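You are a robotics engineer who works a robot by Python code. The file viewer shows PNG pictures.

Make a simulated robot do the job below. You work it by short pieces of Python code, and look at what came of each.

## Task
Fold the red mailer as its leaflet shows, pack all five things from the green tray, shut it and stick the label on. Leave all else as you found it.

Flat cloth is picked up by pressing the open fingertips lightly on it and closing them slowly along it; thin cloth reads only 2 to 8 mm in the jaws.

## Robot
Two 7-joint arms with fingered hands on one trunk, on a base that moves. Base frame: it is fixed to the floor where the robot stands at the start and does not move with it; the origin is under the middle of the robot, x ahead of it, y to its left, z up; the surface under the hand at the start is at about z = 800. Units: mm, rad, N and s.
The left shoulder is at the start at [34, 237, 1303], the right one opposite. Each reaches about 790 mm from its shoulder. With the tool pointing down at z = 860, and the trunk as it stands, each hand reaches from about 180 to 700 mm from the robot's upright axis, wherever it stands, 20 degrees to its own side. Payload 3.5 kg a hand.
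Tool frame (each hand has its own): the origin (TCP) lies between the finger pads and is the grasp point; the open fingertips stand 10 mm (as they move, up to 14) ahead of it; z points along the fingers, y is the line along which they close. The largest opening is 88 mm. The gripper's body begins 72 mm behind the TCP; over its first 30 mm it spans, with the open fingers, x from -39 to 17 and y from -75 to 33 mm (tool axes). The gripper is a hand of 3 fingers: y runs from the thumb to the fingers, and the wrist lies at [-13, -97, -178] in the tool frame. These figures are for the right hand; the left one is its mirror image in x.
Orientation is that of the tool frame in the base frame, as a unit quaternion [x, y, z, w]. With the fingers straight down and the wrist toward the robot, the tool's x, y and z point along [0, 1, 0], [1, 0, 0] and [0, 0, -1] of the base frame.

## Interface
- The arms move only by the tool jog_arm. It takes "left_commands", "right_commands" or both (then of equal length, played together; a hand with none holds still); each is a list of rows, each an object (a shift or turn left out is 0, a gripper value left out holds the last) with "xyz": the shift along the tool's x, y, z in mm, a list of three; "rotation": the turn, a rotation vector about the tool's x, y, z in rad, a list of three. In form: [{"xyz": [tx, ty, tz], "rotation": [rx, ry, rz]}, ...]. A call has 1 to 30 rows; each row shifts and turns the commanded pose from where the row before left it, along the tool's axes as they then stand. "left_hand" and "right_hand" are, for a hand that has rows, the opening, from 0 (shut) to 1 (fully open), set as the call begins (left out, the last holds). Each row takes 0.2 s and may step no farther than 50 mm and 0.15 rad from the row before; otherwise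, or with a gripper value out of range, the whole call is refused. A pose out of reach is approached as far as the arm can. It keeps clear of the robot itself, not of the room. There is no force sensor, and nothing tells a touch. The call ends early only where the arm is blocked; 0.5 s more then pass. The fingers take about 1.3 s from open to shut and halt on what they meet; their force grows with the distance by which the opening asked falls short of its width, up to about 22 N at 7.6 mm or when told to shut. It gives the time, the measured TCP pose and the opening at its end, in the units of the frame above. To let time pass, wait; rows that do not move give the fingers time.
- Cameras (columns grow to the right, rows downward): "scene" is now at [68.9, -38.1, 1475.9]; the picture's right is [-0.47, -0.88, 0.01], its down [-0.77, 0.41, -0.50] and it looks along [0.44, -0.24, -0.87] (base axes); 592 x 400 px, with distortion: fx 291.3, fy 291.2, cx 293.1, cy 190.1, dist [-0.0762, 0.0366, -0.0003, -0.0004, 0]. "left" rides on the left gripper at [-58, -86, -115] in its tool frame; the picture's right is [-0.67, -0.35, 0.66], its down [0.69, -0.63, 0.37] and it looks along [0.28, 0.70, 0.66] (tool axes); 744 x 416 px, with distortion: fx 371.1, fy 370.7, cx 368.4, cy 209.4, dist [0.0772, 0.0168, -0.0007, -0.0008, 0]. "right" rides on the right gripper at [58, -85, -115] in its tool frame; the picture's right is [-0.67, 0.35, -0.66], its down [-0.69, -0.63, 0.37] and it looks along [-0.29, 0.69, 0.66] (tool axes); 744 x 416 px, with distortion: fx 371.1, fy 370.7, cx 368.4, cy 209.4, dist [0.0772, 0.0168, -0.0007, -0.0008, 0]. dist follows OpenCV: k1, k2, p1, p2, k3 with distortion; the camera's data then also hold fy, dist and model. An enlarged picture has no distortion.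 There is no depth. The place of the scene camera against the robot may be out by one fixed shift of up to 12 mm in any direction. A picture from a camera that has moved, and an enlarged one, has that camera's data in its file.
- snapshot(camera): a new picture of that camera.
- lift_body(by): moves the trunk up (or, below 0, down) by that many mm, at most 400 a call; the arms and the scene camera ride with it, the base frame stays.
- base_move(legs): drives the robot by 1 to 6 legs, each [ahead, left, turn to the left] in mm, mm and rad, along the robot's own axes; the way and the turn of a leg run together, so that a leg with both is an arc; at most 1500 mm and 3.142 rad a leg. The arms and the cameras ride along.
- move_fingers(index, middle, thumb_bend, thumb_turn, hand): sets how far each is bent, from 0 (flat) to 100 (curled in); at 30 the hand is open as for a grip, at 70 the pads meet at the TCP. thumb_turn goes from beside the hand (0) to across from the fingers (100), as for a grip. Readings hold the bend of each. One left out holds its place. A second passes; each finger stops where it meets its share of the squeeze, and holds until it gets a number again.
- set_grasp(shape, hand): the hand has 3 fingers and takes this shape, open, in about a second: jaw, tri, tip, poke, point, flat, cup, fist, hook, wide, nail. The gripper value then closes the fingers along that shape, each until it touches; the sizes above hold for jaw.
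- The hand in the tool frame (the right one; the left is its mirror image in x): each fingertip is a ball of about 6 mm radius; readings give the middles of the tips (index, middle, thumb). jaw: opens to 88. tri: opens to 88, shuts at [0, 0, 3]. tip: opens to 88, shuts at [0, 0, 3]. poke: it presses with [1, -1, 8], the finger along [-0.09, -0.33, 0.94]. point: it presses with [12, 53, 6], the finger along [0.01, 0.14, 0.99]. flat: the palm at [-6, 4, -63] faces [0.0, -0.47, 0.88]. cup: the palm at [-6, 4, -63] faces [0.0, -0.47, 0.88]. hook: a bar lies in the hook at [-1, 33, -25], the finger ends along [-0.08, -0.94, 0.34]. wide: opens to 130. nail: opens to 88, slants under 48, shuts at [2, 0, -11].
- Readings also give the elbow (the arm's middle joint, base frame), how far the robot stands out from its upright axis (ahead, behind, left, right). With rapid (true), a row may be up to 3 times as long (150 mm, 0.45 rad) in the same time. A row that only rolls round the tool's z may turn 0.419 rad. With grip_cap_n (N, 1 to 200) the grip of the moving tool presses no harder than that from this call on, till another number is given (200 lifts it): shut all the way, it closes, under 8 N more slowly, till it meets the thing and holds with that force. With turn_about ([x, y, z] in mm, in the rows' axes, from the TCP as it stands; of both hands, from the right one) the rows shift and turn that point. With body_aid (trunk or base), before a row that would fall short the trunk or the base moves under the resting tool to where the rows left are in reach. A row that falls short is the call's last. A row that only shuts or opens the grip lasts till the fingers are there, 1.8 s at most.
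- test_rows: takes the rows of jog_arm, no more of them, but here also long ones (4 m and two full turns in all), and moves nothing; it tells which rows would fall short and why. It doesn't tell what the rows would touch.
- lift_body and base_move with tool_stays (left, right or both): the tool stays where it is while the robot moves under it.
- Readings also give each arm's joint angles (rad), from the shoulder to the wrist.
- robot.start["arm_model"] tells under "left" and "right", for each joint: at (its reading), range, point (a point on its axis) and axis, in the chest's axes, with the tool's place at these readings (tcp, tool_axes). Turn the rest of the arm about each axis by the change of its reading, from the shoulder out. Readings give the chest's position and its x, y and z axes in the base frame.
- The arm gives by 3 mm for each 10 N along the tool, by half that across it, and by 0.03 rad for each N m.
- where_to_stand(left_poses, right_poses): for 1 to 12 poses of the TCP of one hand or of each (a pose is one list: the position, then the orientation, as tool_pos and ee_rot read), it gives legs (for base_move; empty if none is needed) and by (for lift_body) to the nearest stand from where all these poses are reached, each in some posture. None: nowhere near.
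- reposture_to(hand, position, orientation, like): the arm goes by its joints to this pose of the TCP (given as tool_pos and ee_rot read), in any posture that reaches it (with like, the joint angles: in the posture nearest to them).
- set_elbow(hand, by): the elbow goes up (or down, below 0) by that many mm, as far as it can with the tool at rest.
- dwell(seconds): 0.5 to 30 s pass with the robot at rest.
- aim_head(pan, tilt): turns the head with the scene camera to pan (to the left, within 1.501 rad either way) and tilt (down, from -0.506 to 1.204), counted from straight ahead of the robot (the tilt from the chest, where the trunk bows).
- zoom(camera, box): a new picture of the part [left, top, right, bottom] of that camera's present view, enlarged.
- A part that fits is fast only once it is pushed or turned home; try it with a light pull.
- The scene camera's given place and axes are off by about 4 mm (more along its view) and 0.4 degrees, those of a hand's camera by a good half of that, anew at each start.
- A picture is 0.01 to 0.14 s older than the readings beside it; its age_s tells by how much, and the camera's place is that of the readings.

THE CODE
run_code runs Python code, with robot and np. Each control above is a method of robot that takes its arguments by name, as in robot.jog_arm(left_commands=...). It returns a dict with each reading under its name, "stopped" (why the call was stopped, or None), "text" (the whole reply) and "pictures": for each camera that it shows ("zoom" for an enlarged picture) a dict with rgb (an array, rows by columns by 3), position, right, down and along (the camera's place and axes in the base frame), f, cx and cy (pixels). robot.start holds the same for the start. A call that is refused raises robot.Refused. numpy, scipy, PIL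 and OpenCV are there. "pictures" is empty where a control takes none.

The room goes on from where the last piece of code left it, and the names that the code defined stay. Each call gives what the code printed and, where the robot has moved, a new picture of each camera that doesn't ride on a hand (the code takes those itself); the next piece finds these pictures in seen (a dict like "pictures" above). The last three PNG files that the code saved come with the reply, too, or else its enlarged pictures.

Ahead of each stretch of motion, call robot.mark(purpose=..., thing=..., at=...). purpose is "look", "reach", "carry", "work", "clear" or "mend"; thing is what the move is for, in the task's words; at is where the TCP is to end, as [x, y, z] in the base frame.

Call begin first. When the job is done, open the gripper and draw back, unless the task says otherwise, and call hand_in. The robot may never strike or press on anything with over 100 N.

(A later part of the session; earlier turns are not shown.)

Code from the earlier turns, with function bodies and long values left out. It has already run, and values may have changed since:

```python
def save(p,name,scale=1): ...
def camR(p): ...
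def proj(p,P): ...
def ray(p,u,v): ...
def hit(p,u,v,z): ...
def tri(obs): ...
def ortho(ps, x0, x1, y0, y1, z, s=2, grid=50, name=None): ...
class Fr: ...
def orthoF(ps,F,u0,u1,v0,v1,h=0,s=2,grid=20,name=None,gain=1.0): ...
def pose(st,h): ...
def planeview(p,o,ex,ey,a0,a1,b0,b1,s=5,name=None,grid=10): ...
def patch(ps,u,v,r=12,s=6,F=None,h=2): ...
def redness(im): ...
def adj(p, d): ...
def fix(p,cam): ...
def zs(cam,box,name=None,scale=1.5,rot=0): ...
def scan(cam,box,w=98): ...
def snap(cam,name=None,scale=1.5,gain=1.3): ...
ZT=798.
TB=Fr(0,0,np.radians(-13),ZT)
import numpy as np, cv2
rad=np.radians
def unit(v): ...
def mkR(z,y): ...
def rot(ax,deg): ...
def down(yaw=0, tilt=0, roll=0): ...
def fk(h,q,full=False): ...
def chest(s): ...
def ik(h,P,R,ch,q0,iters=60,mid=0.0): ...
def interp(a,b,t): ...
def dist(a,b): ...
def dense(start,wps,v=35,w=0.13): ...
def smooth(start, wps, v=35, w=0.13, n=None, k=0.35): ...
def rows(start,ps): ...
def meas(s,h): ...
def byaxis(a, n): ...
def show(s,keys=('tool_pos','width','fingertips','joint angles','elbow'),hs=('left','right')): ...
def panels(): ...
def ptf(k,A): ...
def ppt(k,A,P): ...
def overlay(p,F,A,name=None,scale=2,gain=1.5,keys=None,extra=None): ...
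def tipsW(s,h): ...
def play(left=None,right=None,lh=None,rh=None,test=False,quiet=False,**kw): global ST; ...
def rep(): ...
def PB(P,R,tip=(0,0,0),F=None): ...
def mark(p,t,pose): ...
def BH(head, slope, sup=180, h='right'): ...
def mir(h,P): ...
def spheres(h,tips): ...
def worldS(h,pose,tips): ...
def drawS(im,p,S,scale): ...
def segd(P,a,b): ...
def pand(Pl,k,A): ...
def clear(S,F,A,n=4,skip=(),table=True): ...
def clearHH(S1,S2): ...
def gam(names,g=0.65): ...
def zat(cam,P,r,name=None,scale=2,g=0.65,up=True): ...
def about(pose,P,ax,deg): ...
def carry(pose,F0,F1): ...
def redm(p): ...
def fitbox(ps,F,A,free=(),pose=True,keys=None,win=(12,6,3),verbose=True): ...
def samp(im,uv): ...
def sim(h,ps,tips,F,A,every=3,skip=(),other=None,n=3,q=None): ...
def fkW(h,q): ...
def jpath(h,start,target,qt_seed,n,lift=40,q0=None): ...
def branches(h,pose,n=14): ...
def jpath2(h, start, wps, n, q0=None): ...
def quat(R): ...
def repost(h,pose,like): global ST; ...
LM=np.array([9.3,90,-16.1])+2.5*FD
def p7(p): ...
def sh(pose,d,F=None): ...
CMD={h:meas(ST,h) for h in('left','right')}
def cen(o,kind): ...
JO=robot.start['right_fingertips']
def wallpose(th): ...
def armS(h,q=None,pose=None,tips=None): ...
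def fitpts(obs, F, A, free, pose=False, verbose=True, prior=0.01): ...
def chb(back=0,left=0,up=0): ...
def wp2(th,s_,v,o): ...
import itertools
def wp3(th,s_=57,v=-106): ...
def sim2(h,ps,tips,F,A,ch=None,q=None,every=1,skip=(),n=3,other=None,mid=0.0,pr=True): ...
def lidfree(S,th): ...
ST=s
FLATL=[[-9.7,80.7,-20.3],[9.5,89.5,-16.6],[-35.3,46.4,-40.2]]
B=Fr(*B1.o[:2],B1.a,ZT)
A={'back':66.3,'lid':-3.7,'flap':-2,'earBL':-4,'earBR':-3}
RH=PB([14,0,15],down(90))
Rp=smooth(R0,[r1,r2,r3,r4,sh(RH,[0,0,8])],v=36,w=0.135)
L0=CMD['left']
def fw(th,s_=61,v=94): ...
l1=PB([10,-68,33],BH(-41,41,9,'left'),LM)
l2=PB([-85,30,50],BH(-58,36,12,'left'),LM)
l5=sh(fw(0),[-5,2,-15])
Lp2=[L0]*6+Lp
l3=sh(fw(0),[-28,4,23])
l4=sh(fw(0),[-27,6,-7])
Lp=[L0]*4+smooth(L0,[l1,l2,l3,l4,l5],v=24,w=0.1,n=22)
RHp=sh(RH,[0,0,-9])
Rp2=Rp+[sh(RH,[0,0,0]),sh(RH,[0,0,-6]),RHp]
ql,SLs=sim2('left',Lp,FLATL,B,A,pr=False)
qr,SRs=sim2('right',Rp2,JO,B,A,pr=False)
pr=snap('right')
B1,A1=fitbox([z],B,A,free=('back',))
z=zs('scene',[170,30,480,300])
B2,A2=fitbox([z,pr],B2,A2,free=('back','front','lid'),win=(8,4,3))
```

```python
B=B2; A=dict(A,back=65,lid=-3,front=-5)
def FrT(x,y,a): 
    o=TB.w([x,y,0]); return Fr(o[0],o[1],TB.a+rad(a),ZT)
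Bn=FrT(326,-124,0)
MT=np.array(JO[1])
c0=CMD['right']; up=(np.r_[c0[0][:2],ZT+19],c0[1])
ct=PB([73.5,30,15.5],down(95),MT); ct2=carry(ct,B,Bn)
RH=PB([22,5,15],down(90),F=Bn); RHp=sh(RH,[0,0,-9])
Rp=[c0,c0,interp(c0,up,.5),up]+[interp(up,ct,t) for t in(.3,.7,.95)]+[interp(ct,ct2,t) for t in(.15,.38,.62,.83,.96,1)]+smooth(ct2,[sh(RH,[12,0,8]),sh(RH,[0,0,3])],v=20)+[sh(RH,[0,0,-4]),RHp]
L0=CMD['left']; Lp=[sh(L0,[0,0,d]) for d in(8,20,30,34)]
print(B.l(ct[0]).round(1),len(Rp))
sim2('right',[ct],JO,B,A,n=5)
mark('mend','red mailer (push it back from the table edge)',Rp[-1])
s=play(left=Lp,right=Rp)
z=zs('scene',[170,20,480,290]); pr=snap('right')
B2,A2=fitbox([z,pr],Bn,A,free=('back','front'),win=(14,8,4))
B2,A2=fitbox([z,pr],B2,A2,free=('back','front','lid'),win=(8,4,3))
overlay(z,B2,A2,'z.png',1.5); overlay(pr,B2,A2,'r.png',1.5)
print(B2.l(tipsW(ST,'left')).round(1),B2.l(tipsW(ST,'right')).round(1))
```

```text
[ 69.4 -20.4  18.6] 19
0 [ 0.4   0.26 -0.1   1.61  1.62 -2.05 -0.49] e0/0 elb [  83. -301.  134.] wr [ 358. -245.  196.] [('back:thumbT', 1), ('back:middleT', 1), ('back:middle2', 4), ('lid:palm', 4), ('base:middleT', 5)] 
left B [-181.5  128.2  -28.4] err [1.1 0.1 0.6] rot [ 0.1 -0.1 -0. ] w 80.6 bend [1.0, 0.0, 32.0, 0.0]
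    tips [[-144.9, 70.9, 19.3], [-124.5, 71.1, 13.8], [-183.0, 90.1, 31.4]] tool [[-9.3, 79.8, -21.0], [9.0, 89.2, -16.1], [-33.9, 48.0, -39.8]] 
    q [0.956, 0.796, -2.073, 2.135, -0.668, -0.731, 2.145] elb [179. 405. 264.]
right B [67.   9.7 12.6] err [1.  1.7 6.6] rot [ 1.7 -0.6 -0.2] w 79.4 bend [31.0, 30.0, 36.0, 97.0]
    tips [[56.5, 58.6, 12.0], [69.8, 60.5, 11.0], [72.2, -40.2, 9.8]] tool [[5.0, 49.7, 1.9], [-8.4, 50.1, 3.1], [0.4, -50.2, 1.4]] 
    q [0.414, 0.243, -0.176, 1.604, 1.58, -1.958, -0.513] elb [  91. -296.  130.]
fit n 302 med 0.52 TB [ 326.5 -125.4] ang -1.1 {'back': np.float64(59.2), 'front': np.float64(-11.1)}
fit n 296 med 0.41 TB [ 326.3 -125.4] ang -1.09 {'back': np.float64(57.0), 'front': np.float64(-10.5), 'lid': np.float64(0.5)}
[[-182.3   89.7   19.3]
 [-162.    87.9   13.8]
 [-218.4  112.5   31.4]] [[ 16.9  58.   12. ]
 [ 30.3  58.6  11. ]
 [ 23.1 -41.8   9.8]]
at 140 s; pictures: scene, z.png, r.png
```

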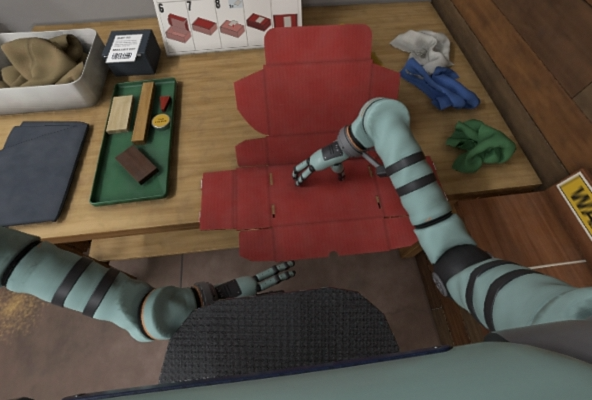

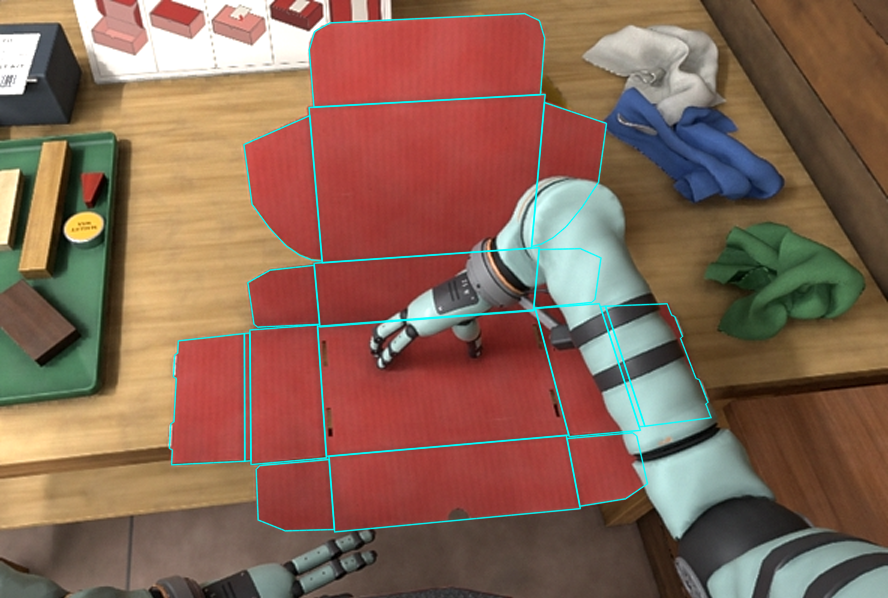

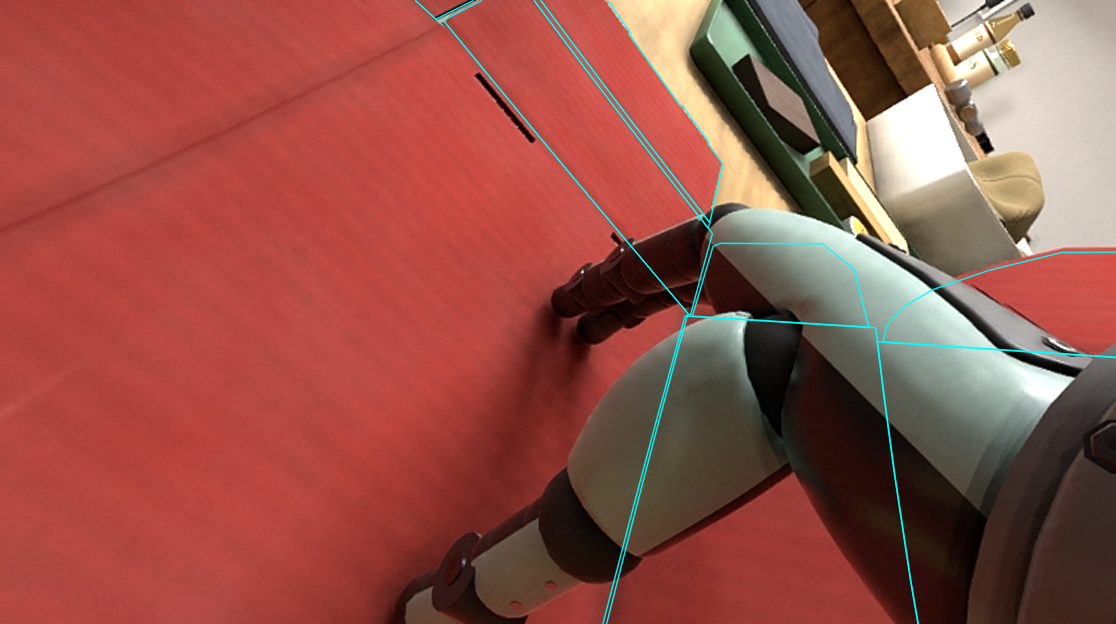

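```python
B=B2; A=dict(A,back=59,lid=-2,front=-10.5)
L0=CMD['left']
f0=fw(-10.5); l3=sh(f0,[-29,2,6]); l4=sh(f0,[-24,2,-10]); l5=sh(f0,[-6,1,-13])
Lp=smooth(L0,[l3,l4,l5,fw(-8)],v=15,w=0.1)
n0=len(Lp); ths=[4,18,33,48,63,77,88,95]
Lp+= [fw(t) for t in ths]
ql,SLs=sim2('left',Lp,FLATL,B,[A]*n0+[dict(A,front=t) for t in ths],every=1,other=armS('right'))
play(left=Lp,test=True)
```

```text
0 [ 0.93  0.79 -2.07  2.1  -0.69 -0.73  2.16] e0/0 elb [172. 405. 256.] wr [ 85. 186.  91.] [('front:middleT', 15), ('front:middle2', 19), ('earFL:middle2', 26)] ('middleT', 'index2', 168)
1 [ 0.88  0.78 -2.06  2.06 -0.73 -0.74  2.19] e0/0 elb [162. 407. 246.] wr [ 78. 190.  77.] [('front:middleT', 8), ('front:middle2', 12), ('earFL:middle2', 18)] ('middleT', 'index2', 172)
2 [ 0.85  0.77 -2.04  2.   -0.79 -0.72  2.23] e0/0 elb [158. 405. 239.] wr [ 80. 191.  63.] [('front:middleT', 8), ('front:middle2', 9), ('earFL:middle2', 14)] ('middleT', 'indexT', 171)
3 [ 0.86  0.76 -2.03  1.96 -0.81 -0.68  2.26] e0/0 elb [160. 402. 239.] wr [ 93. 190.  57.] [('front:middle2', 4), ('earFL:middle2', 7), ('front:middleT', 9)] ('middleT', 'indexT', 160)
4 [ 0.89  0.77 -2.03  1.98 -0.79 -0.67  2.25] e0/0 elb [167. 402. 247.] wr [102. 189.  66.] [('front:middle2', -6), ('earFL:middle2', -6), ('front:middleT', 3)] ('middleT', 'indexT', 149)
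5 [ 0.91  0.78 -2.03  2.   -0.76 -0.67  2.24] e0/0 elb [170. 403. 251.] wr [104. 188.  72.] [('front:middle2', -8), ('front:middleT', -3), ('earFL:middle2', -3)] ('middleT', 'indexT', 146)
6 [ 0.93  0.79 -2.04  2.06 -0.7  -0.7   2.21] e0/0 elb [173. 405. 259.] wr [102. 188.  85.] [('front:middle2', -7), ('earFL:middle2', -7), ('front:middleT', 0)] ('middleT', 'index2', 146)
7 [ 0.96  0.81 -2.04  2.12 -0.61 -0.74  2.17] e0/0 elb [178. 407. 268.] wr [100. 185. 103.] [('front:middle2', -5), ('earFL:middle2', -4), ('front:middleT', 0)] ('middleT', 'index2', 144)
8 [ 1.    0.83 -2.04  2.18 -0.52 -0.77  2.15] e0/0 elb [185. 408. 279.] wr [102. 183. 121.] [('front:middle2', -2), ('earFL:middle2', 0), ('front:middleT', 0)] ('middleT', 'index2', 138)
9 [ 1.05  0.84 -2.03  2.23 -0.43 -0.79  2.14] e0/0 elb [192. 408. 291.] wr [108. 180. 137.] [('front:middle2', 0), ('front:middleT', 0), ('earFL:middle2', 3)] ('middleT', 'index2', 129)
10 [ 1.1   0.85 -2.03  2.26 -0.35 -0.81  2.13] e0/0 elb [199. 406. 303.] wr [117. 176. 152.] [('front:middleT', 0), ('front:middle2', 2), ('earFL:middle2', 6)] ('middleT', 'index2', 118)
11 [ 1.14  0.85 -2.02  2.27 -0.27 -0.81  2.14] e0/0 elb [206. 403. 314.] wr [127. 172. 162.] [('front:middleT', 0), ('front:middle2', 3), ('earFL:middle2', 9)] ('middleT', 'index2', 106)
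12 [ 1.17  0.85 -2.01  2.26 -0.22 -0.81  2.14] e0/0 elb [211. 401. 321.] wr [136. 169. 168.] [('front:middleT', 0), ('front:middle2', 4), ('earFL:middle2', 10)] ('middleT', 'index2', 96)
13 [ 1.2   0.85 -2.01  2.26 -0.19 -0.8   2.14] e0/0 elb [215. 398. 328.] wr [143. 167. 172.] [('front:middleT', 0), ('front:middle2', 5), ('earFL:middle2', 11)] ('middleT', 'index2', 89)
every row is in reach
left fingertips at the last pose, as now bent (base frame): [[217.0, -80.0, 868.0], [236.0, -82.0, 861.0], [183.0, -56.0, 886.0]]
at 142 s; pictures: scene
```

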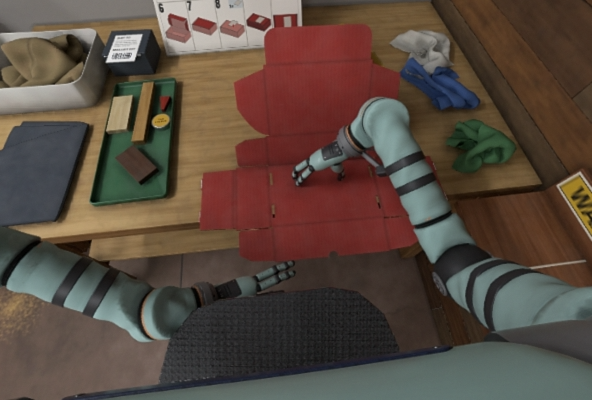

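```python
_fw=fw
def fw2(th): return _fw(th,61,87)
f0=fw2(-10.5); l3=sh(f0,[-30,2,6]); l4=sh(f0,[-26,2,-12]); l5=sh(f0,[-7,1,-15])
Lp=smooth(L0,[l3,l4,l5,fw2(-8)],v=13,w=0.1)
Lp+= [fw2(t) for t in [4,18,33,48,63,78,93,107,120,130,135]]
mark('work','front wall of the red mailer',Lp[-1])
s=play(left=Lp)
z=zs('scene',[170,60,480,290]); pr=snap('right'); pl=snap('left')
B2,A2=fitbox([z,pr,pl],B,dict(A,front=135),free=('back','front'),win=(10,6,3))
overlay(z,B2,A2,'z.png',1.5); overlay(pr,B2,A2,'r.png',1.5); overlay(pl,B2,A2,'l.png',1.5)
```

```text
left B [-107.5  146.8   26.1] err [-0.1  0.6  1.4] rot [-0.1 -0.3 -0.5] w 80.6 bend [1.0, 0.0, 32.0, 0.0]
    tips [[-61.3, 86.5, 59.6], [-37.0, 86.9, 60.5], [-98.8, 100.2, 78.9]] tool [[-9.3, 79.8, -21.0], [9.1, 95.3, -24.1], [-33.9, 48.0, -39.8]] 
    q [1.347, 0.785, -2.033, 2.164, -0.014, -0.716, 2.087] elb [240. 371. 357.]
right B [22.6  8.3 12.5] err [1.  1.5 6.5] rot [ 1.2 -0.6 -0.3] w 77.6 bend [31.0, 30.0, 38.0, 97.0]
    tips [[16.9, 58.0, 11.6], [30.3, 58.6, 10.6], [22.5, -38.8, 10.0]] tool [[5.0, 49.7, 1.9], [-8.4, 50.1, 3.1], [0.7, -47.1, 1.5]] 
    q [0.415, 0.241, -0.18, 1.6, 1.574, -1.957, -0.511] elb [  91. -297.  134.]
fit n 480 med 1.18 TB [ 324.4 -125.4] ang -1.08 {'back': np.float64(57.3), 'front': np.float64(128.6)}
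at 147 s; pictures: scene, z.png, r.png, l.png
```

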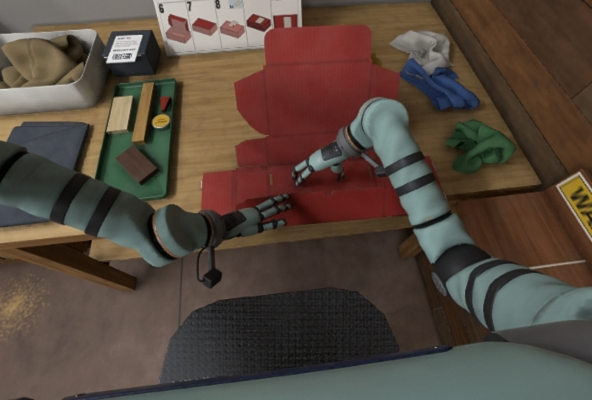

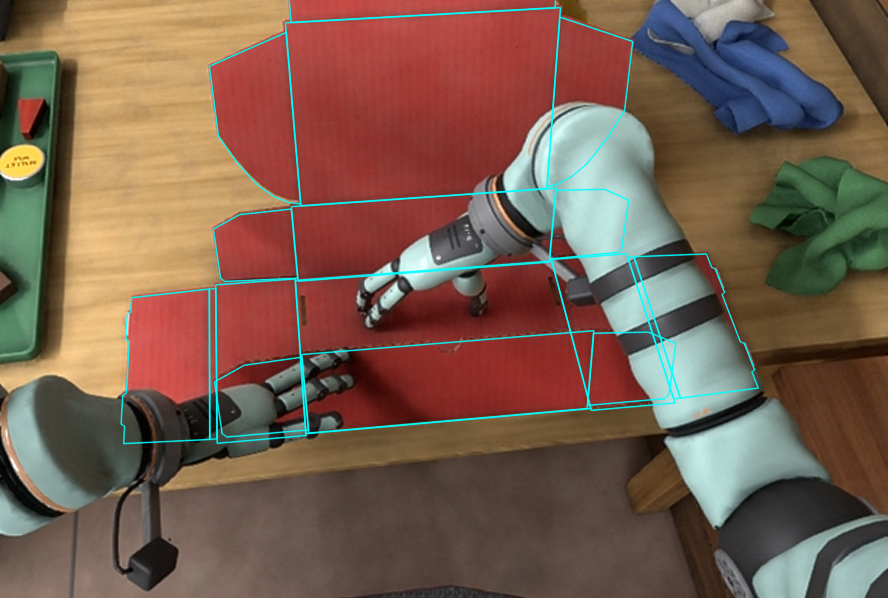

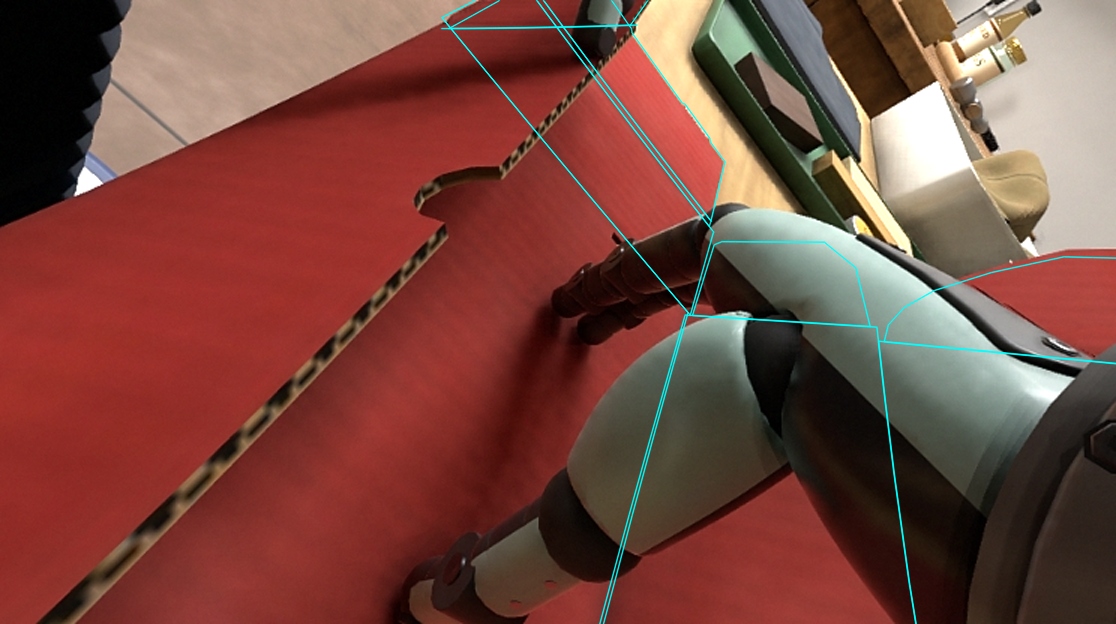

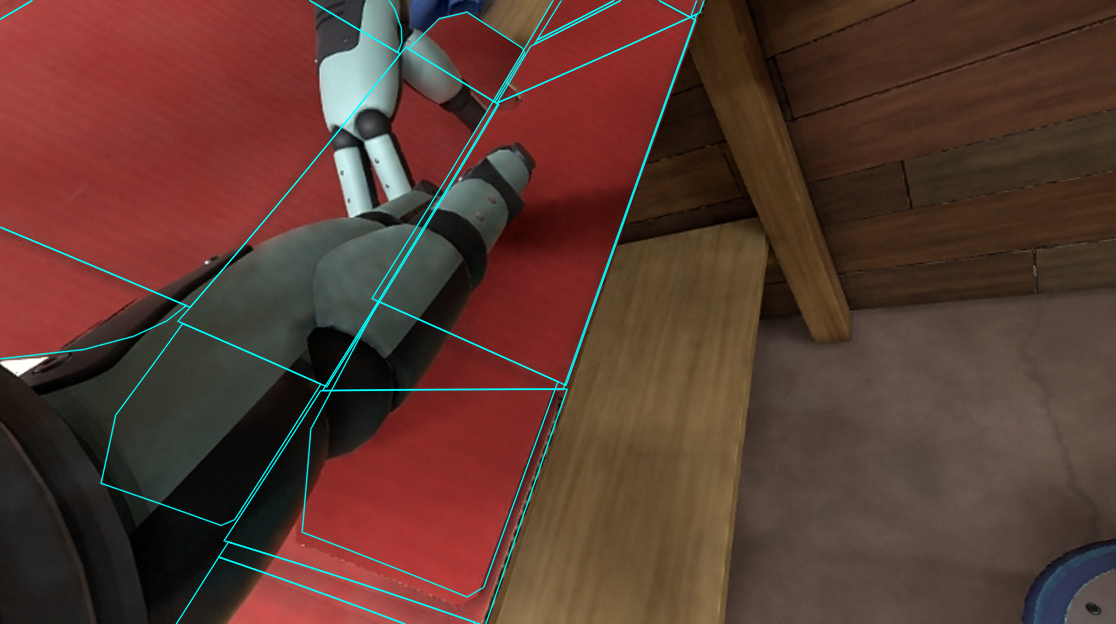

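```python
def fw3(th,s_=61,v=87):
    o=[np.interp(th,[0,45,90,140,155],y) for y in ([-69,-67,-64,-63,-63],[31,33,36,43,46],[15,18,20,18,14])]
    t=rad(th)-np.arcsin(7.3/s_); return PB([-76.7-s_*np.cos(t),v,1.1+s_*np.sin(t)],BH(*o,'left'),LM)
Lp=[fw3(t) for t in (140,146,151,153)]
mark('work','front wall of the red mailer',Lp[-1])
s=play(left=Lp)
z=zs('scene',[170,60,480,290]); pr=snap('right'); pl=snap('left')
B2,A2=fitbox([z,pr,pl],B,dict(A,front=140),free=('back','front'),win=(10,6,3))
overlay(z,B2,A2,'z.png',1.5); overlay(pr,B2,A2,'r.png',1.5,keys=[]); overlay(pl,B2,A2,'l.png',1.5)
```

```text
left B [-92.9 151.2  21.1] err [-1.4  0.5  6.9] rot [-1.4 -1.7 -0.2] w 80.6 bend [1.0, 0.0, 32.0, 0.0]
    tips [[-50.2, 87.6, 53.2], [-28.3, 87.3, 52.3], [-88.0, 101.7, 71.7]] tool [[-9.3, 79.8, -21.0], [7.9, 93.3, -21.2], [-33.9, 48.0, -39.8]] 
    q [1.396, 0.759, -2.061, 2.119, 0.016, -0.689, 2.037] elb [245. 360. 368.]
right B [22.1  8.4 12.5] err [0.5 1.6 6.5] rot [ 1.4 -0.7 -0.4] w 76.2 bend [31.0, 30.0, 38.0, 97.0]
    tips [[16.5, 58.1, 11.7], [30.8, 59.0, 11.1], [22.2, -38.2, 10.0]] tool [[5.0, 49.7, 1.9], [-9.3, 50.5, 2.7], [0.4, -46.6, 1.4]] 
    q [0.414, 0.241, -0.176, 1.599, 1.573, -1.955, -0.517] elb [  87. -298.  135.]
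fit n 479 med 1.34 TB [ 324.6 -125.8] ang -0.95 {'back': np.float64(57.5), 'front': np.float64(139.3)}
at 148 s; pictures: scene, z.png, r.png, l.png
```

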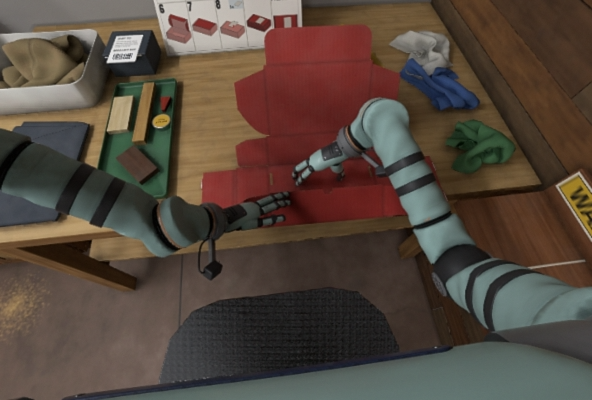

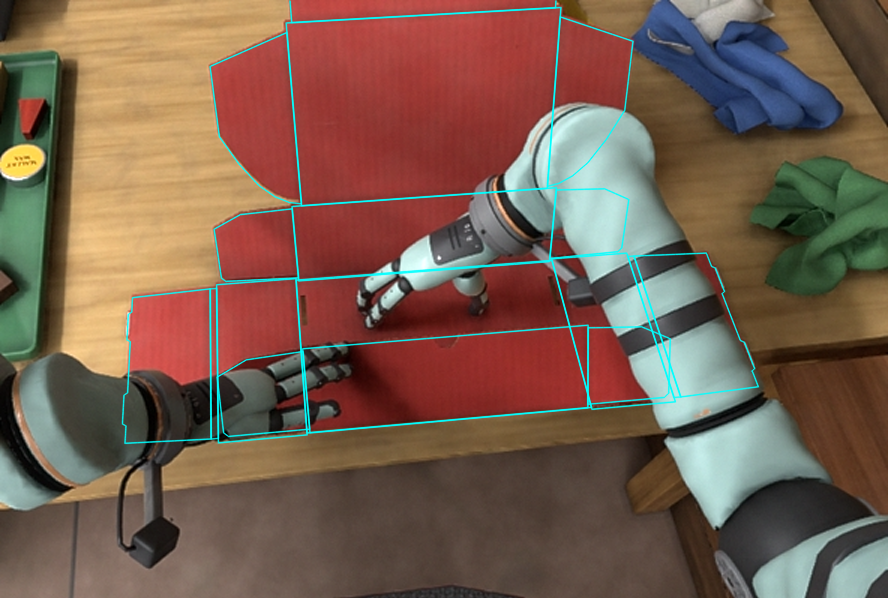

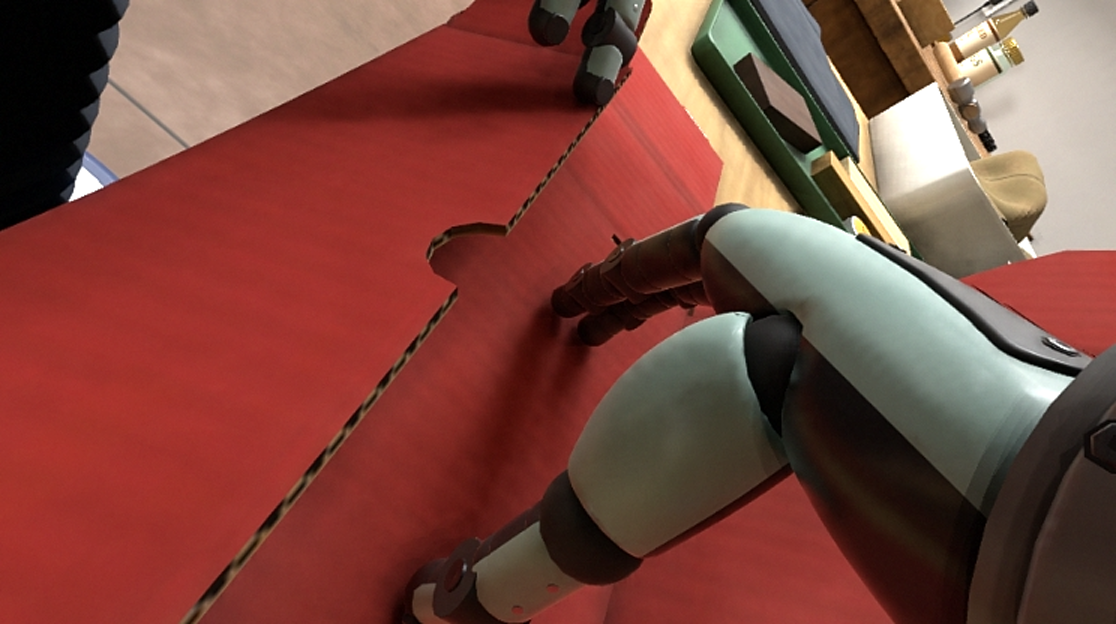

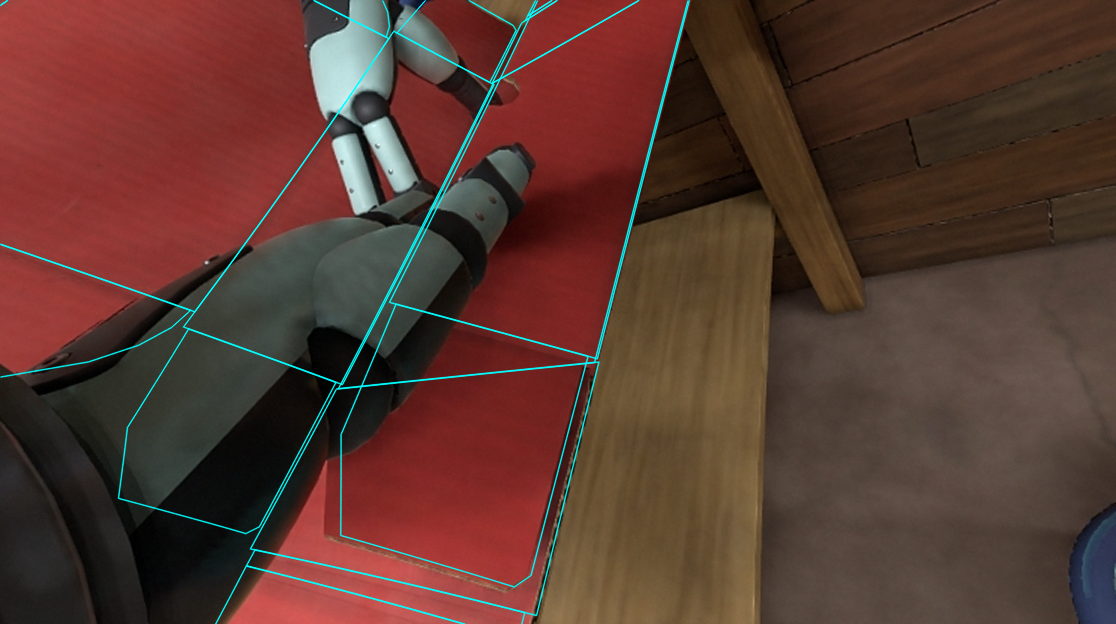

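```python
B=Fr(*((B.o[:2]+B2.o[:2])/2),(B.a+B2.a)/2,ZT)
ST=robot.dwell(seconds=6)
def earpt(k,A,phi,l=54,s_=46,r=7.3):
    sg=1 if k[-1]=='L' else -1; f=-1 if k[3]=='F' else 1
    return ppt(k,dict(A,**{k:phi}),[[f*(76.7+s_),sg*(120.6+l),-r]])[0]
def search(h,k,A,tips,tip,phis,opts,skipc,other=None,top=5,**kw):
    res=[]
    for o in opts:
        m=99; worst=None
        for ph in phis:
            p_=PB(earpt(k,A,ph,**kw),BH(*o,h),tip); S=worldS(h,p_,tips); Ai=dict(A,**{k:ph})
            c=clear([x for x in S if x[2] not in skipc],B,Ai,1)[0]; c2=clear([x for x in S if x[2] in skipc],B,Ai,1)[0]
            v=min(c[1]-4,(c2[1]+2)*3)
            if other is not None: v=min(v,clearHH(S,other)[2]-8)
            if v<m: m=v; worst=(ph,c,c2)
        res.append((m,o,worst))
    res.sort(key=lambda x:-x[0])
    for r in res[:top]: print('  ',r)
A=dict(A,front=72,back=58)
SR=armS('right')
print('FL'); search('left','earFL',A,FLATL,LM,[0,30,60,90,120,140],list(itertools.product((-55,-65,-75,-90),(40,50,60),(-20,0,20))),('middleT','middle2'),SR)
LI=np.array([-9.5,83,-19.])
print('BL idx'); search('left','earBL',A,FLATL,LI,[0,30,60,90,120,140],list(itertools.product((-90,-100,-110,-120),(35,45,55),(-40,-20,0,20,50,80))),('indexT','index2'),SR)
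print('BL mid'); search('left','earBL',A,FLATL,LM,[0,30,60,90,120,140],list(itertools.product((-90,-100,-110,-120),(35,45,55),(40,60,80,100,120))),('middleT','middle2'),SR)
```

```text
FL
   (-9, (-90, 50, 20), (140, ('earFL:indexT', -5), ('earFL:middleT', 1)))
   (-10, (-55, 60, 20), (90, ('earFL:indexT', -6), ('earFL:middleT', 1)))
   (-10, (-65, 40, 20), (120, ('earFL:index2', -6), ('earFL:middleT', 1)))
   (-10, (-65, 50, 0), (120, ('earFL:indexT', -6), ('earFL:middleT', 1)))
   (-10, (-65, 60, 0), (120, ('earFL:index2', -6), ('earFL:middleT', 1)))
BL idx
   (-9, (-110, 45, 80), (0, ('earBL:middle2', 10), ('earBL:index2', -5)))
   (-9, (-120, 55, 80), (0, ('earBL:middle2', 10), ('earBL:index2', -5)))
   (-10, (-110, 35, 50), (120, ('earBL:middle2', -6), ('earBL:indexT', 1)))
   (-10, (-110, 35, 80), (120, ('earBL:middleT', -6), ('earBL:indexT', 1)))
   (-10, (-110, 45, 50), (140, ('earBL:middle2', -6), ('earBL:indexT', 1)))
BL mid
   (-6, (-110, 35, 40), (30, ('earBL:indexT', -2), ('earBL:middleT', 0)))
   (-6, (-120, 55, 40), (30, ('earBL:index2', -2), ('earBL:middleT', 0)))
   (-7, (-110, 45, 40), (60, ('earBL:indexT', -3), ('earBL:middleT', 1)))
   (-7, (-120, 35, 60), (60, ('earBL:indexT', -3), ('earBL:middleT', 1)))
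   (-7, (-120, 45, 40), (30, ('earBL:indexT', -3), ('earBL:middleT', 0)))
at 157 s; pictures: scene
```

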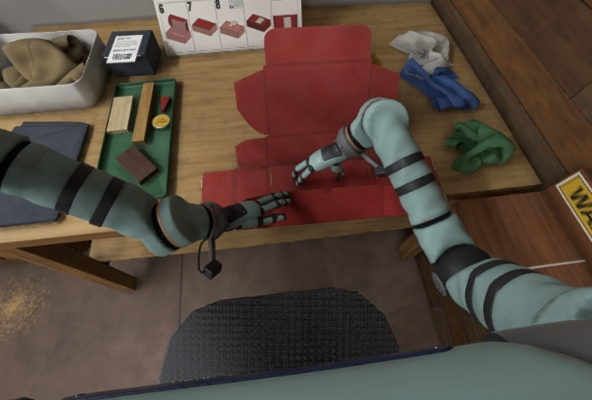

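```python
from matplotlib.path import Path as MPath
```

```text
Traceback (most recent call last):
  File "code115", line 1, in <module>
    from matplotlib.path import Path as MPath
ModuleNotFoundError: No module named 'matplotlib'
at 157 s; pictures: none, as the robot has not moved
```

```python
FING=('indexT','index2','middleT','middle2')
def touch(h,tips,o,k,A,P,side=-1,parts=FING,ref=None,gap=0,F=None):
    # finger pair's middle over the panel point P (flat-blank coords), just touching the panel's outer (side -1) or inner (+1) face
    F=F or B; R=BH(*o,h) if not isinstance(o,np.ndarray) else o
    ref=(np.array(tips[0])+np.array(tips[1]))/2 if ref is None else ref
    Rk,tk=ptf(k,A); n=Rk@np.array([0,0,side*1.]); c=ppt(k,A,[[P[0],P[1],0]])[0]
    S=[x for x in spheres(h,tips) if x[2] in parts]; Q=np.array([x[0] for x in S])-ref; r=np.array([x[1] for x in S]); Q=Q@R.T
    for d in np.arange(45,-5,-0.5):
        if (pand(c+n*d+Q,k,A)-r).min()<=gap: break
    return PB(c+n*d,R,ref,F)
def eP(k,l,s_): return [(-1 if k[3]=='F' else 1)*(76.7+s_),(1 if k[-1]=='L' else -1)*(120.6+l)]
def evalo(h,tips,k,A,ph,o,l=52,s_=44,other=None):
    Ai=dict(A,**{k:ph}); p_=touch(h,tips,o,k,Ai,eP(k,l,s_)); S=worldS(h,p_,tips)
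    c=clear([x for x in S if x[2] not in FING],B,Ai,1)[0]; c2=[c for c in clear([x for x in S if x[2] in FING],B,Ai,12)]
    return p_,c,c2[0],[c for c in c2 if not c[0].startswith(k)][:1],(clearHH(S,other) if other else None)
def oF(ph): return [np.interp(ph,[0,60,150],y) for y in([-62,-72,-100],[44,46,52],[12,5,0])]
for ph in (0,30,60,90,120,140,160): print(ph,evalo('left',FLATL,'earFL',A,ph,oF(ph),other=SR)[1:])
for o in [(-110,40,40),(-110,35,20),(-115,45,30),(-100,40,30),(-110,45,60)]:
    print(o)
    for ph in (-4,30,60,90,120,150): print('  ',ph,evalo('left',FLATL,'earBL',A,ph,o,other=SR)[1:])
```

```text
0 (('earFL:middle1', 23), ('earFL:middleT', 0), [('outL:middleT', 29)], ('middleT', 'index2', 146))
30 (('earFL:middle1', 32), ('earFL:middleT', 0), [('outL:middleT', 35)], ('middleT', 'index2', 129))
60 (('earFL:middle1', 40), ('earFL:middleT', 0), [('front:indexT', 40)], ('middleT', 'index2', 102))
90 (('earFL:thumbT', 35), ('earFL:middleT', 0), [('front:indexT', 37)], ('middleT', 'index2', 72))
120 (('earFL:thumbT', 20), ('earFL:indexT', 0), [('front:indexT', 33)], ('middleT', 'index2', 50))
140 (('earFL:thumbT', 12), ('earFL:indexT', 0), [('front:indexT', 26)], ('middleT', 'index2', 49))
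160 (('earFL:thumbT', 1), ('earFL:indexT', 0), [('front:indexT', 15)], ('middle2', 'index2', 55))
(-110, 40, 40)
   -4 (('earBL:index1', 13), ('earBL:index2', 0), [('table:middleT', 12)], ('indexT', 'middle2', 126))
   30 (('earBL:thumbT', 23), ('earBL:indexT', 0), [('table:middleT', 32)], ('indexT', 'middle2', 114))
   60 (('earBL:thumbT', 31), ('earBL:indexT', 0), [('back:middleT', 34)], ('middleT', 'middle2', 89))
   90 (('earBL:index1', 43), ('earBL:middleT', 0), [('back:middleT', 35)], ('middleT', 'middle2', 65))
   120 (('earBL:middle1', 41), ('earBL:middleT', 0), [('back:middle2', 36)], ('middleT', 'middle2', 44))
   150 (('earBL:middle1', 25), ('earBL:middleT', 0), [('back:middle2', 24)], ('indexT', 'middle2', 29))
(-110, 35, 20)
   -4 (('earBL:index1', 16), ('earBL:index2', 0), [('table:middleT', 16)], ('indexT', 'middle2', 127))
   30 (('earBL:index1', 26), ('earBL:indexT', 0), [('table:middleT', 36)], ('middleT', 'middle2', 110))
   60 (('earBL:index1', 35), ('earBL:middleT', 0), [('back:middleT', 34)], ('middleT', 'middle2', 87))
   90 (('earBL:middle1', 46), ('earBL:middleT', 0), [('back:middleT', 37)], ('middleT', 'middle2', 66))
   120 (('earBL:middle1', 38), ('earBL:middleT', 0), [('back:middle2', 36)], ('middleT', 'middle2', 44))
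   150 (('earBL:middle1', 19), ('earBL:middleT', 0), [('back:middle2', 23)], ('indexT', 'middle2', 30))
(-115, 45, 30)
   -4 (('earBL:index1', 15), ('earBL:index2', 0), [('table:middleT', 13)], ('indexT', 'middle2', 127))
   30 (('earBL:index1', 23), ('earBL:indexT', 0), [('table:middleT', 34)], ('middleT', 'middle2', 112))
   60 (('earBL:index1', 30), ('earBL:indexT', 0), [('back:middleT', 34)], ('middleT', 'middle2', 86))
   90 (('earBL:middle1', 42), ('earBL:middleT', 0), [('back:middleT', 36)], ('middleT', 'middle2', 66))
   120 (('earBL:middle1', 37), ('earBL:middleT', 0), [('back:middle2', 36)], ('middleT', 'middle2', 44))
   150 (('wingL:palm', 18), ('earBL:middleT', 0), [('back:middle2', 24)], ('indexT', 'middle2', 30))
(-100, 40, 30)
   -4 (('earBL:index1', 11), ('earBL:index2', 0), [('table:middleT', 11)], ('indexT', 'middle2', 127))
   30 (('earBL:index1', 22), ('earBL:indexT', 0), [('table:middleT', 33)], ('indexT', 'middle2', 113))
   60 (('earBL:index1', 31), ('earBL:indexT', 0), [('back:middleT', 35)], ('middleT', 'middle2', 91))
   90 (('earBL:index1', 43), ('earBL:middleT', 0), [('back:middleT', 35)], ('middleT', 'middle2', 66))
   120 (('earBL:middle1', 44), ('earBL:middleT', 0), [('back:middleT', 36)], ('middleT', 'middle2', 45))
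   150 (('earBL:middle1', 30), ('earBL:middleT', 0), [('back:middleT', 25)], ('indexT', 'middle2', 28))
(-110, 45, 60)
   -4 (('earBL:index1', 13), ('earBL:index2', 0), [('table:middleT', 9)], ('indexT', 'middle2', 125))
   30 (('earBL:thumbT', 20), ('earBL:indexT', 0), [('table:middleT', 29)], ('indexT', 'middle2', 113))
   60 (('earBL:thumbT', 26), ('earBL:indexT', 0), [('back:middleT', 37)], ('indexT', 'middle2', 92))
   90 (('earBL:thumbT', 34), ('earBL:middleT', 0), [('back:middleT', 35)], ('middleT', 'middle2', 65))
   120 (('earBL:middle1', 42), ('earBL:middleT', 0), [('back:middleT', 34)], ('middleT', 'middle2', 44))
   150 (('earBL:middle1', 30), ('earBL:middleT', 0), [('back:middleT', 23)], ('indexT', 'middle1', 28))
at 157 s; pictures: none, as the robot has not moved
```

```python
pre=touch('left',FLATL,oF(0),'earFL',dict(A,front=64,earFL=0),eP('earFL',46,44),gap=2)
wps=[fw3(135,60,88),fw3(112,58,92),fw3(90,56,100),fw3(72,54,116),pre]
Lp=smooth(CMD['left'],wps,v=20,w=0.1); print(len(Lp))
mark('reach','front-left ear of the red mailer',Lp[-1])
s=play(left=Lp)
z=zs('scene',[170,60,480,290]); pr=snap('right'); pl=snap('left')
for f0 in (68,76,86):
    B2,A2=fitbox([z,pr,pl],B,dict(A,front=f0),free=('back','front'),win=(10,6,3))
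overlay(z,B2,A2,'z.png',1.5); overlay(pr,B2,A2,'r.png',1.5); overlay(pl,B2,A2,'l.png',1.5)
```

```text
9
left B [-163.3  230.9    5.7] err [0.6 0.6 1.3] rot [ 0.2 -0.2  0.1] w 80.6 bend [1.0, 0.0, 32.0, 0.0]
    tips [[-121.6, 166.4, 37.3], [-101.9, 168.6, 31.9], [-159.5, 180.5, 55.5]] tool [[-9.3, 79.8, -21.0], [8.4, 89.3, -16.9], [-33.9, 48.0, -39.8]] 
    q [1.223, 1.007, -2.175, 2.318, -0.271, -0.777, 2.023] elb [193. 436. 351.]
right B [23.7  8.9 12.8] err [1.3 1.9 6.8] rot [ 1.5 -0.7 -0.3] w 75.3 bend [31.0, 30.0, 38.0, 97.0]
    tips [[18.1, 58.6, 12.1], [32.3, 58.8, 10.4], [23.2, -37.4, 10.5]] tool [[5.0, 49.7, 1.9], [-9.2, 49.7, 3.8], [1.1, -46.3, 1.1]] 
    q [0.414, 0.243, -0.176, 1.606, 1.58, -1.958, -0.51] elb [  87. -298.  134.]
fit n 390 med 0.45 TB [ 326.2 -125.3] ang -1.22 {'back': np.float64(57.8), 'front': np.float64(68.4)}
fit n 386 med 0.45 TB [ 326.2 -125.2] ang -1.23 {'back': np.float64(57.8), 'front': np.float64(68.4)}
fit n 417 med 0.55 TB [ 325.7 -125.2] ang -1.27 {'back': np.float64(57.5), 'front': np.float64(81.0)}
at 159 s; pictures: scene, z.png, r.png, l.png
```

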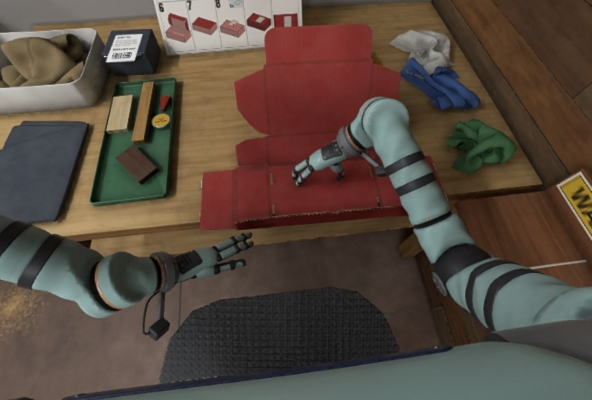

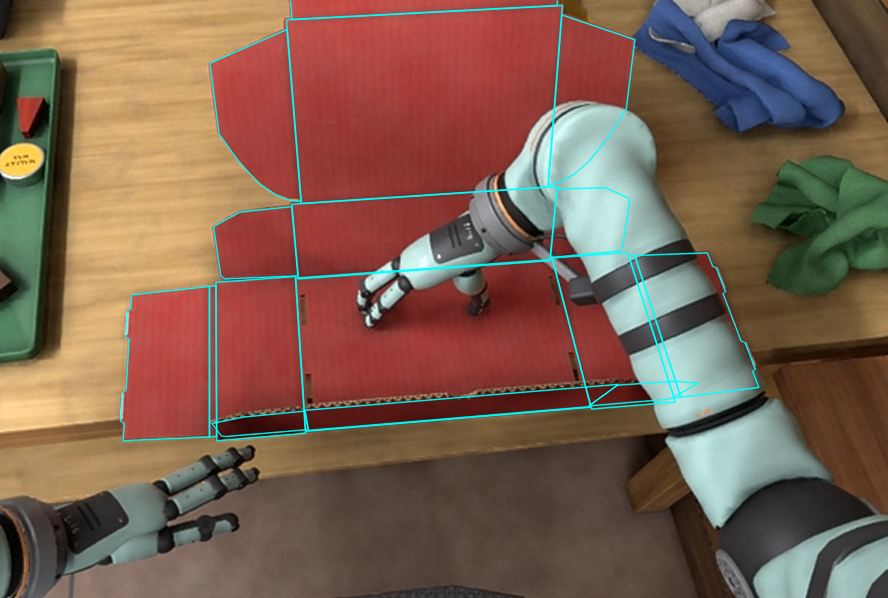

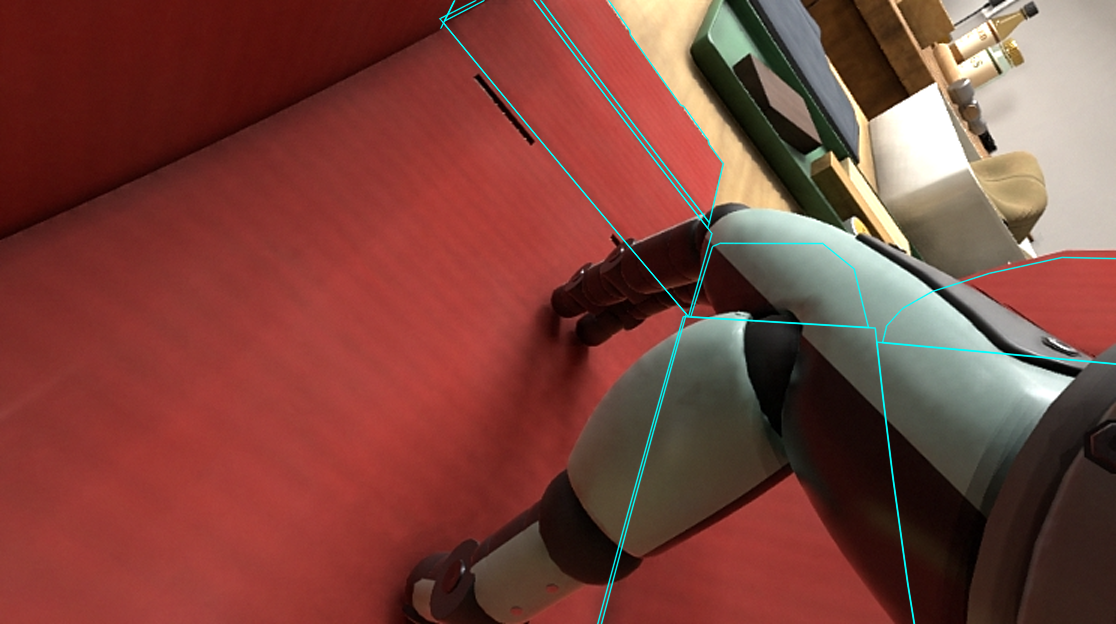

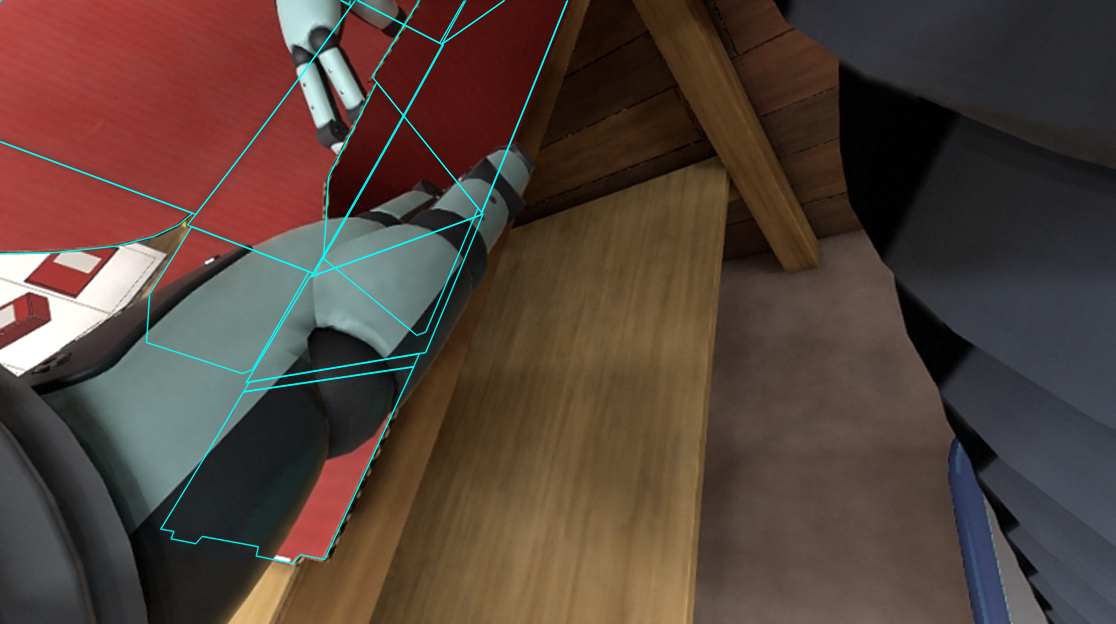

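```python
B=Fr(*((B.o[:2]+B2.o[:2])/2),(B.a+B2.a)/2,ZT); A=dict(A,front=81,back=58.5,lid=-1.5)
phs=[-3,10,26,43,60,77,94,110,124,135,141]
Lp=[touch('left',FLATL,oF(max(ph,0)),'earFL',dict(A,earFL=ph),eP('earFL',np.interp(ph,[0,60],[46,52]),42)) for ph in phs]
print([tuple(np.round(dist(a,b),2)) for a,b in zip([CMD['left']]+Lp,Lp)])
sim2('left',Lp,FLATL,B,[dict(A,earFL=t) for t in phs],every=2,other=SR,skip=FING)
play(left=Lp,test=True)
```

```text
[(np.float64(11.46), np.float64(0.0)), (np.float64(15.5), np.float64(0.05)), (np.float64(21.06), np.float64(0.07)), (np.float64(22.42), np.float64(0.08)), (np.float64(22.15), np.float64(0.08)), (np.float64(21.31), np.float64(0.11)), (np.float64(19.95), np.float64(0.11)), (np.float64(16.75), np.float64(0.1)), (np.float64(12.09), np.float64(0.09)), (np.float64(8.43), np.float64(0.07)), (np.float64(4.39), np.float64(0.04))]
0 [ 1.26  1.   -2.17  2.31 -0.24 -0.74  2.02] e0/0 elb [200. 434. 359.] wr [137. 225. 172.] [('earFL:middle1', 20), ('earFL:index1', 33), ('earFL:thumbT', 56)] ('middleT', 'index2', 139)
2 [ 1.38  1.02 -2.2   2.22 -0.31 -0.52  1.97] e0/0 elb [208. 430. 389.] wr [180. 235. 179.] [('earFL:middle1', 32), ('earFL:index1', 41), ('inL:middle1', 57)] ('middleT', 'index2', 126)
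4 [ 1.49  0.96 -2.2   2.09 -0.38 -0.29  1.91] e0/0 elb [225. 408. 410.] wr [234. 226. 188.] [('earFL:middle1', 41), ('earFL:index1', 43), ('earFL:thumbT', 49)] ('middleT', 'index2', 98)
6 [ 1.58  0.84 -2.18  1.92 -0.46 -0.03  1.84] e0/0 elb [247. 370. 423.] wr [286. 195. 199.] [('earFL:thumbT', 32), ('front:thumbT', 34), ('earFL:index1', 37)] ('middleT', 'index2', 62)
8 [ 1.62  0.73 -2.16  1.81 -0.53  0.14  1.77] e0/0 elb [261. 337. 425.] wr [314. 160. 205.] [('earFL:thumbT', 16), ('front:thumbT', 17), ('earFL:thumb2', 26)] ('middleT', 'index2', 42)
10 [ 1.64  0.68 -2.14  1.76 -0.57  0.23  1.72] e0/0 elb [266. 321. 425.] wr [324. 142. 207.] [('earFL:thumbT', 8), ('front:thumbT', 9), ('earFL:thumb2', 18)] ('middleT', 'index2', 40)
every row is in reach
left fingertips at the last pose, as now bent (base frame): [[264.0, -92.0, 850.0], [277.0, -107.0, 846.0], [252.0, -53.0, 869.0]]
at 161 s; pictures: scene
```

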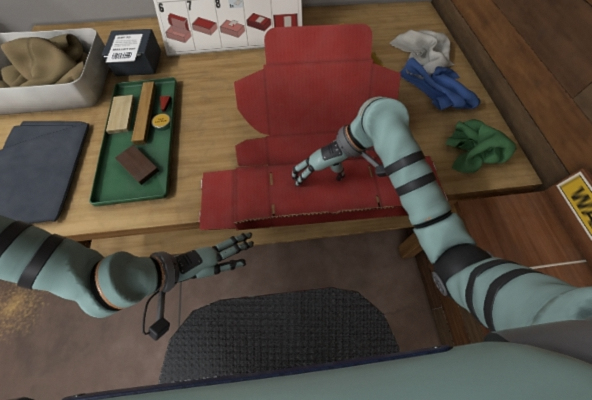

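```python
mark('work','front-left ear of the red mailer',Lp[-1])
s=play(left=Lp)
z=zs('scene',[200,110,400,260]); pr=snap('right'); pl=snap('left')
Ai=dict(A,earFL=138,front=78)
overlay(z,B,Ai,'z.png',1.5); overlay(pr,B,Ai,'r.png',1.5); overlay(pl,B,Ai,'l.png',1.5)
```

```text
left B [-32.5 173.   30.2] err [-0.5  1.2  0.1] rot [-0.1  0.3  0.2] w 80.6 bend [0.0, 0.0, 32.0, 0.0]
    tips [[-51.7, 94.1, 51.9], [-34.2, 83.5, 47.7], [-71.2, 129.5, 70.7]] tool [[-10.2, 80.8, -20.9], [8.4, 89.3, -16.9], [-33.9, 48.0, -39.8]] 
    q [1.637, 0.688, -2.149, 1.766, -0.538, 0.23, 1.684] elb [263. 319. 428.]
right B [23.3  8.6 12.4] err [1.  1.7 6.4] rot [ 1.2 -0.6 -0.1] w 75.0 bend [31.0, 30.0, 38.0, 97.0]
    tips [[17.4, 58.2, 11.5], [31.8, 58.4, 10.5], [22.9, -36.5, 10.0]] tool [[5.0, 49.7, 1.9], [-9.4, 49.6, 3.1], [1.2, -45.1, 1.4]] 
    q [0.414, 0.243, -0.18, 1.604, 1.574, -1.96, -0.51] elb [  89. -294.  134.]
at 164 s; pictures: scene, z.png, r.png, l.png
```

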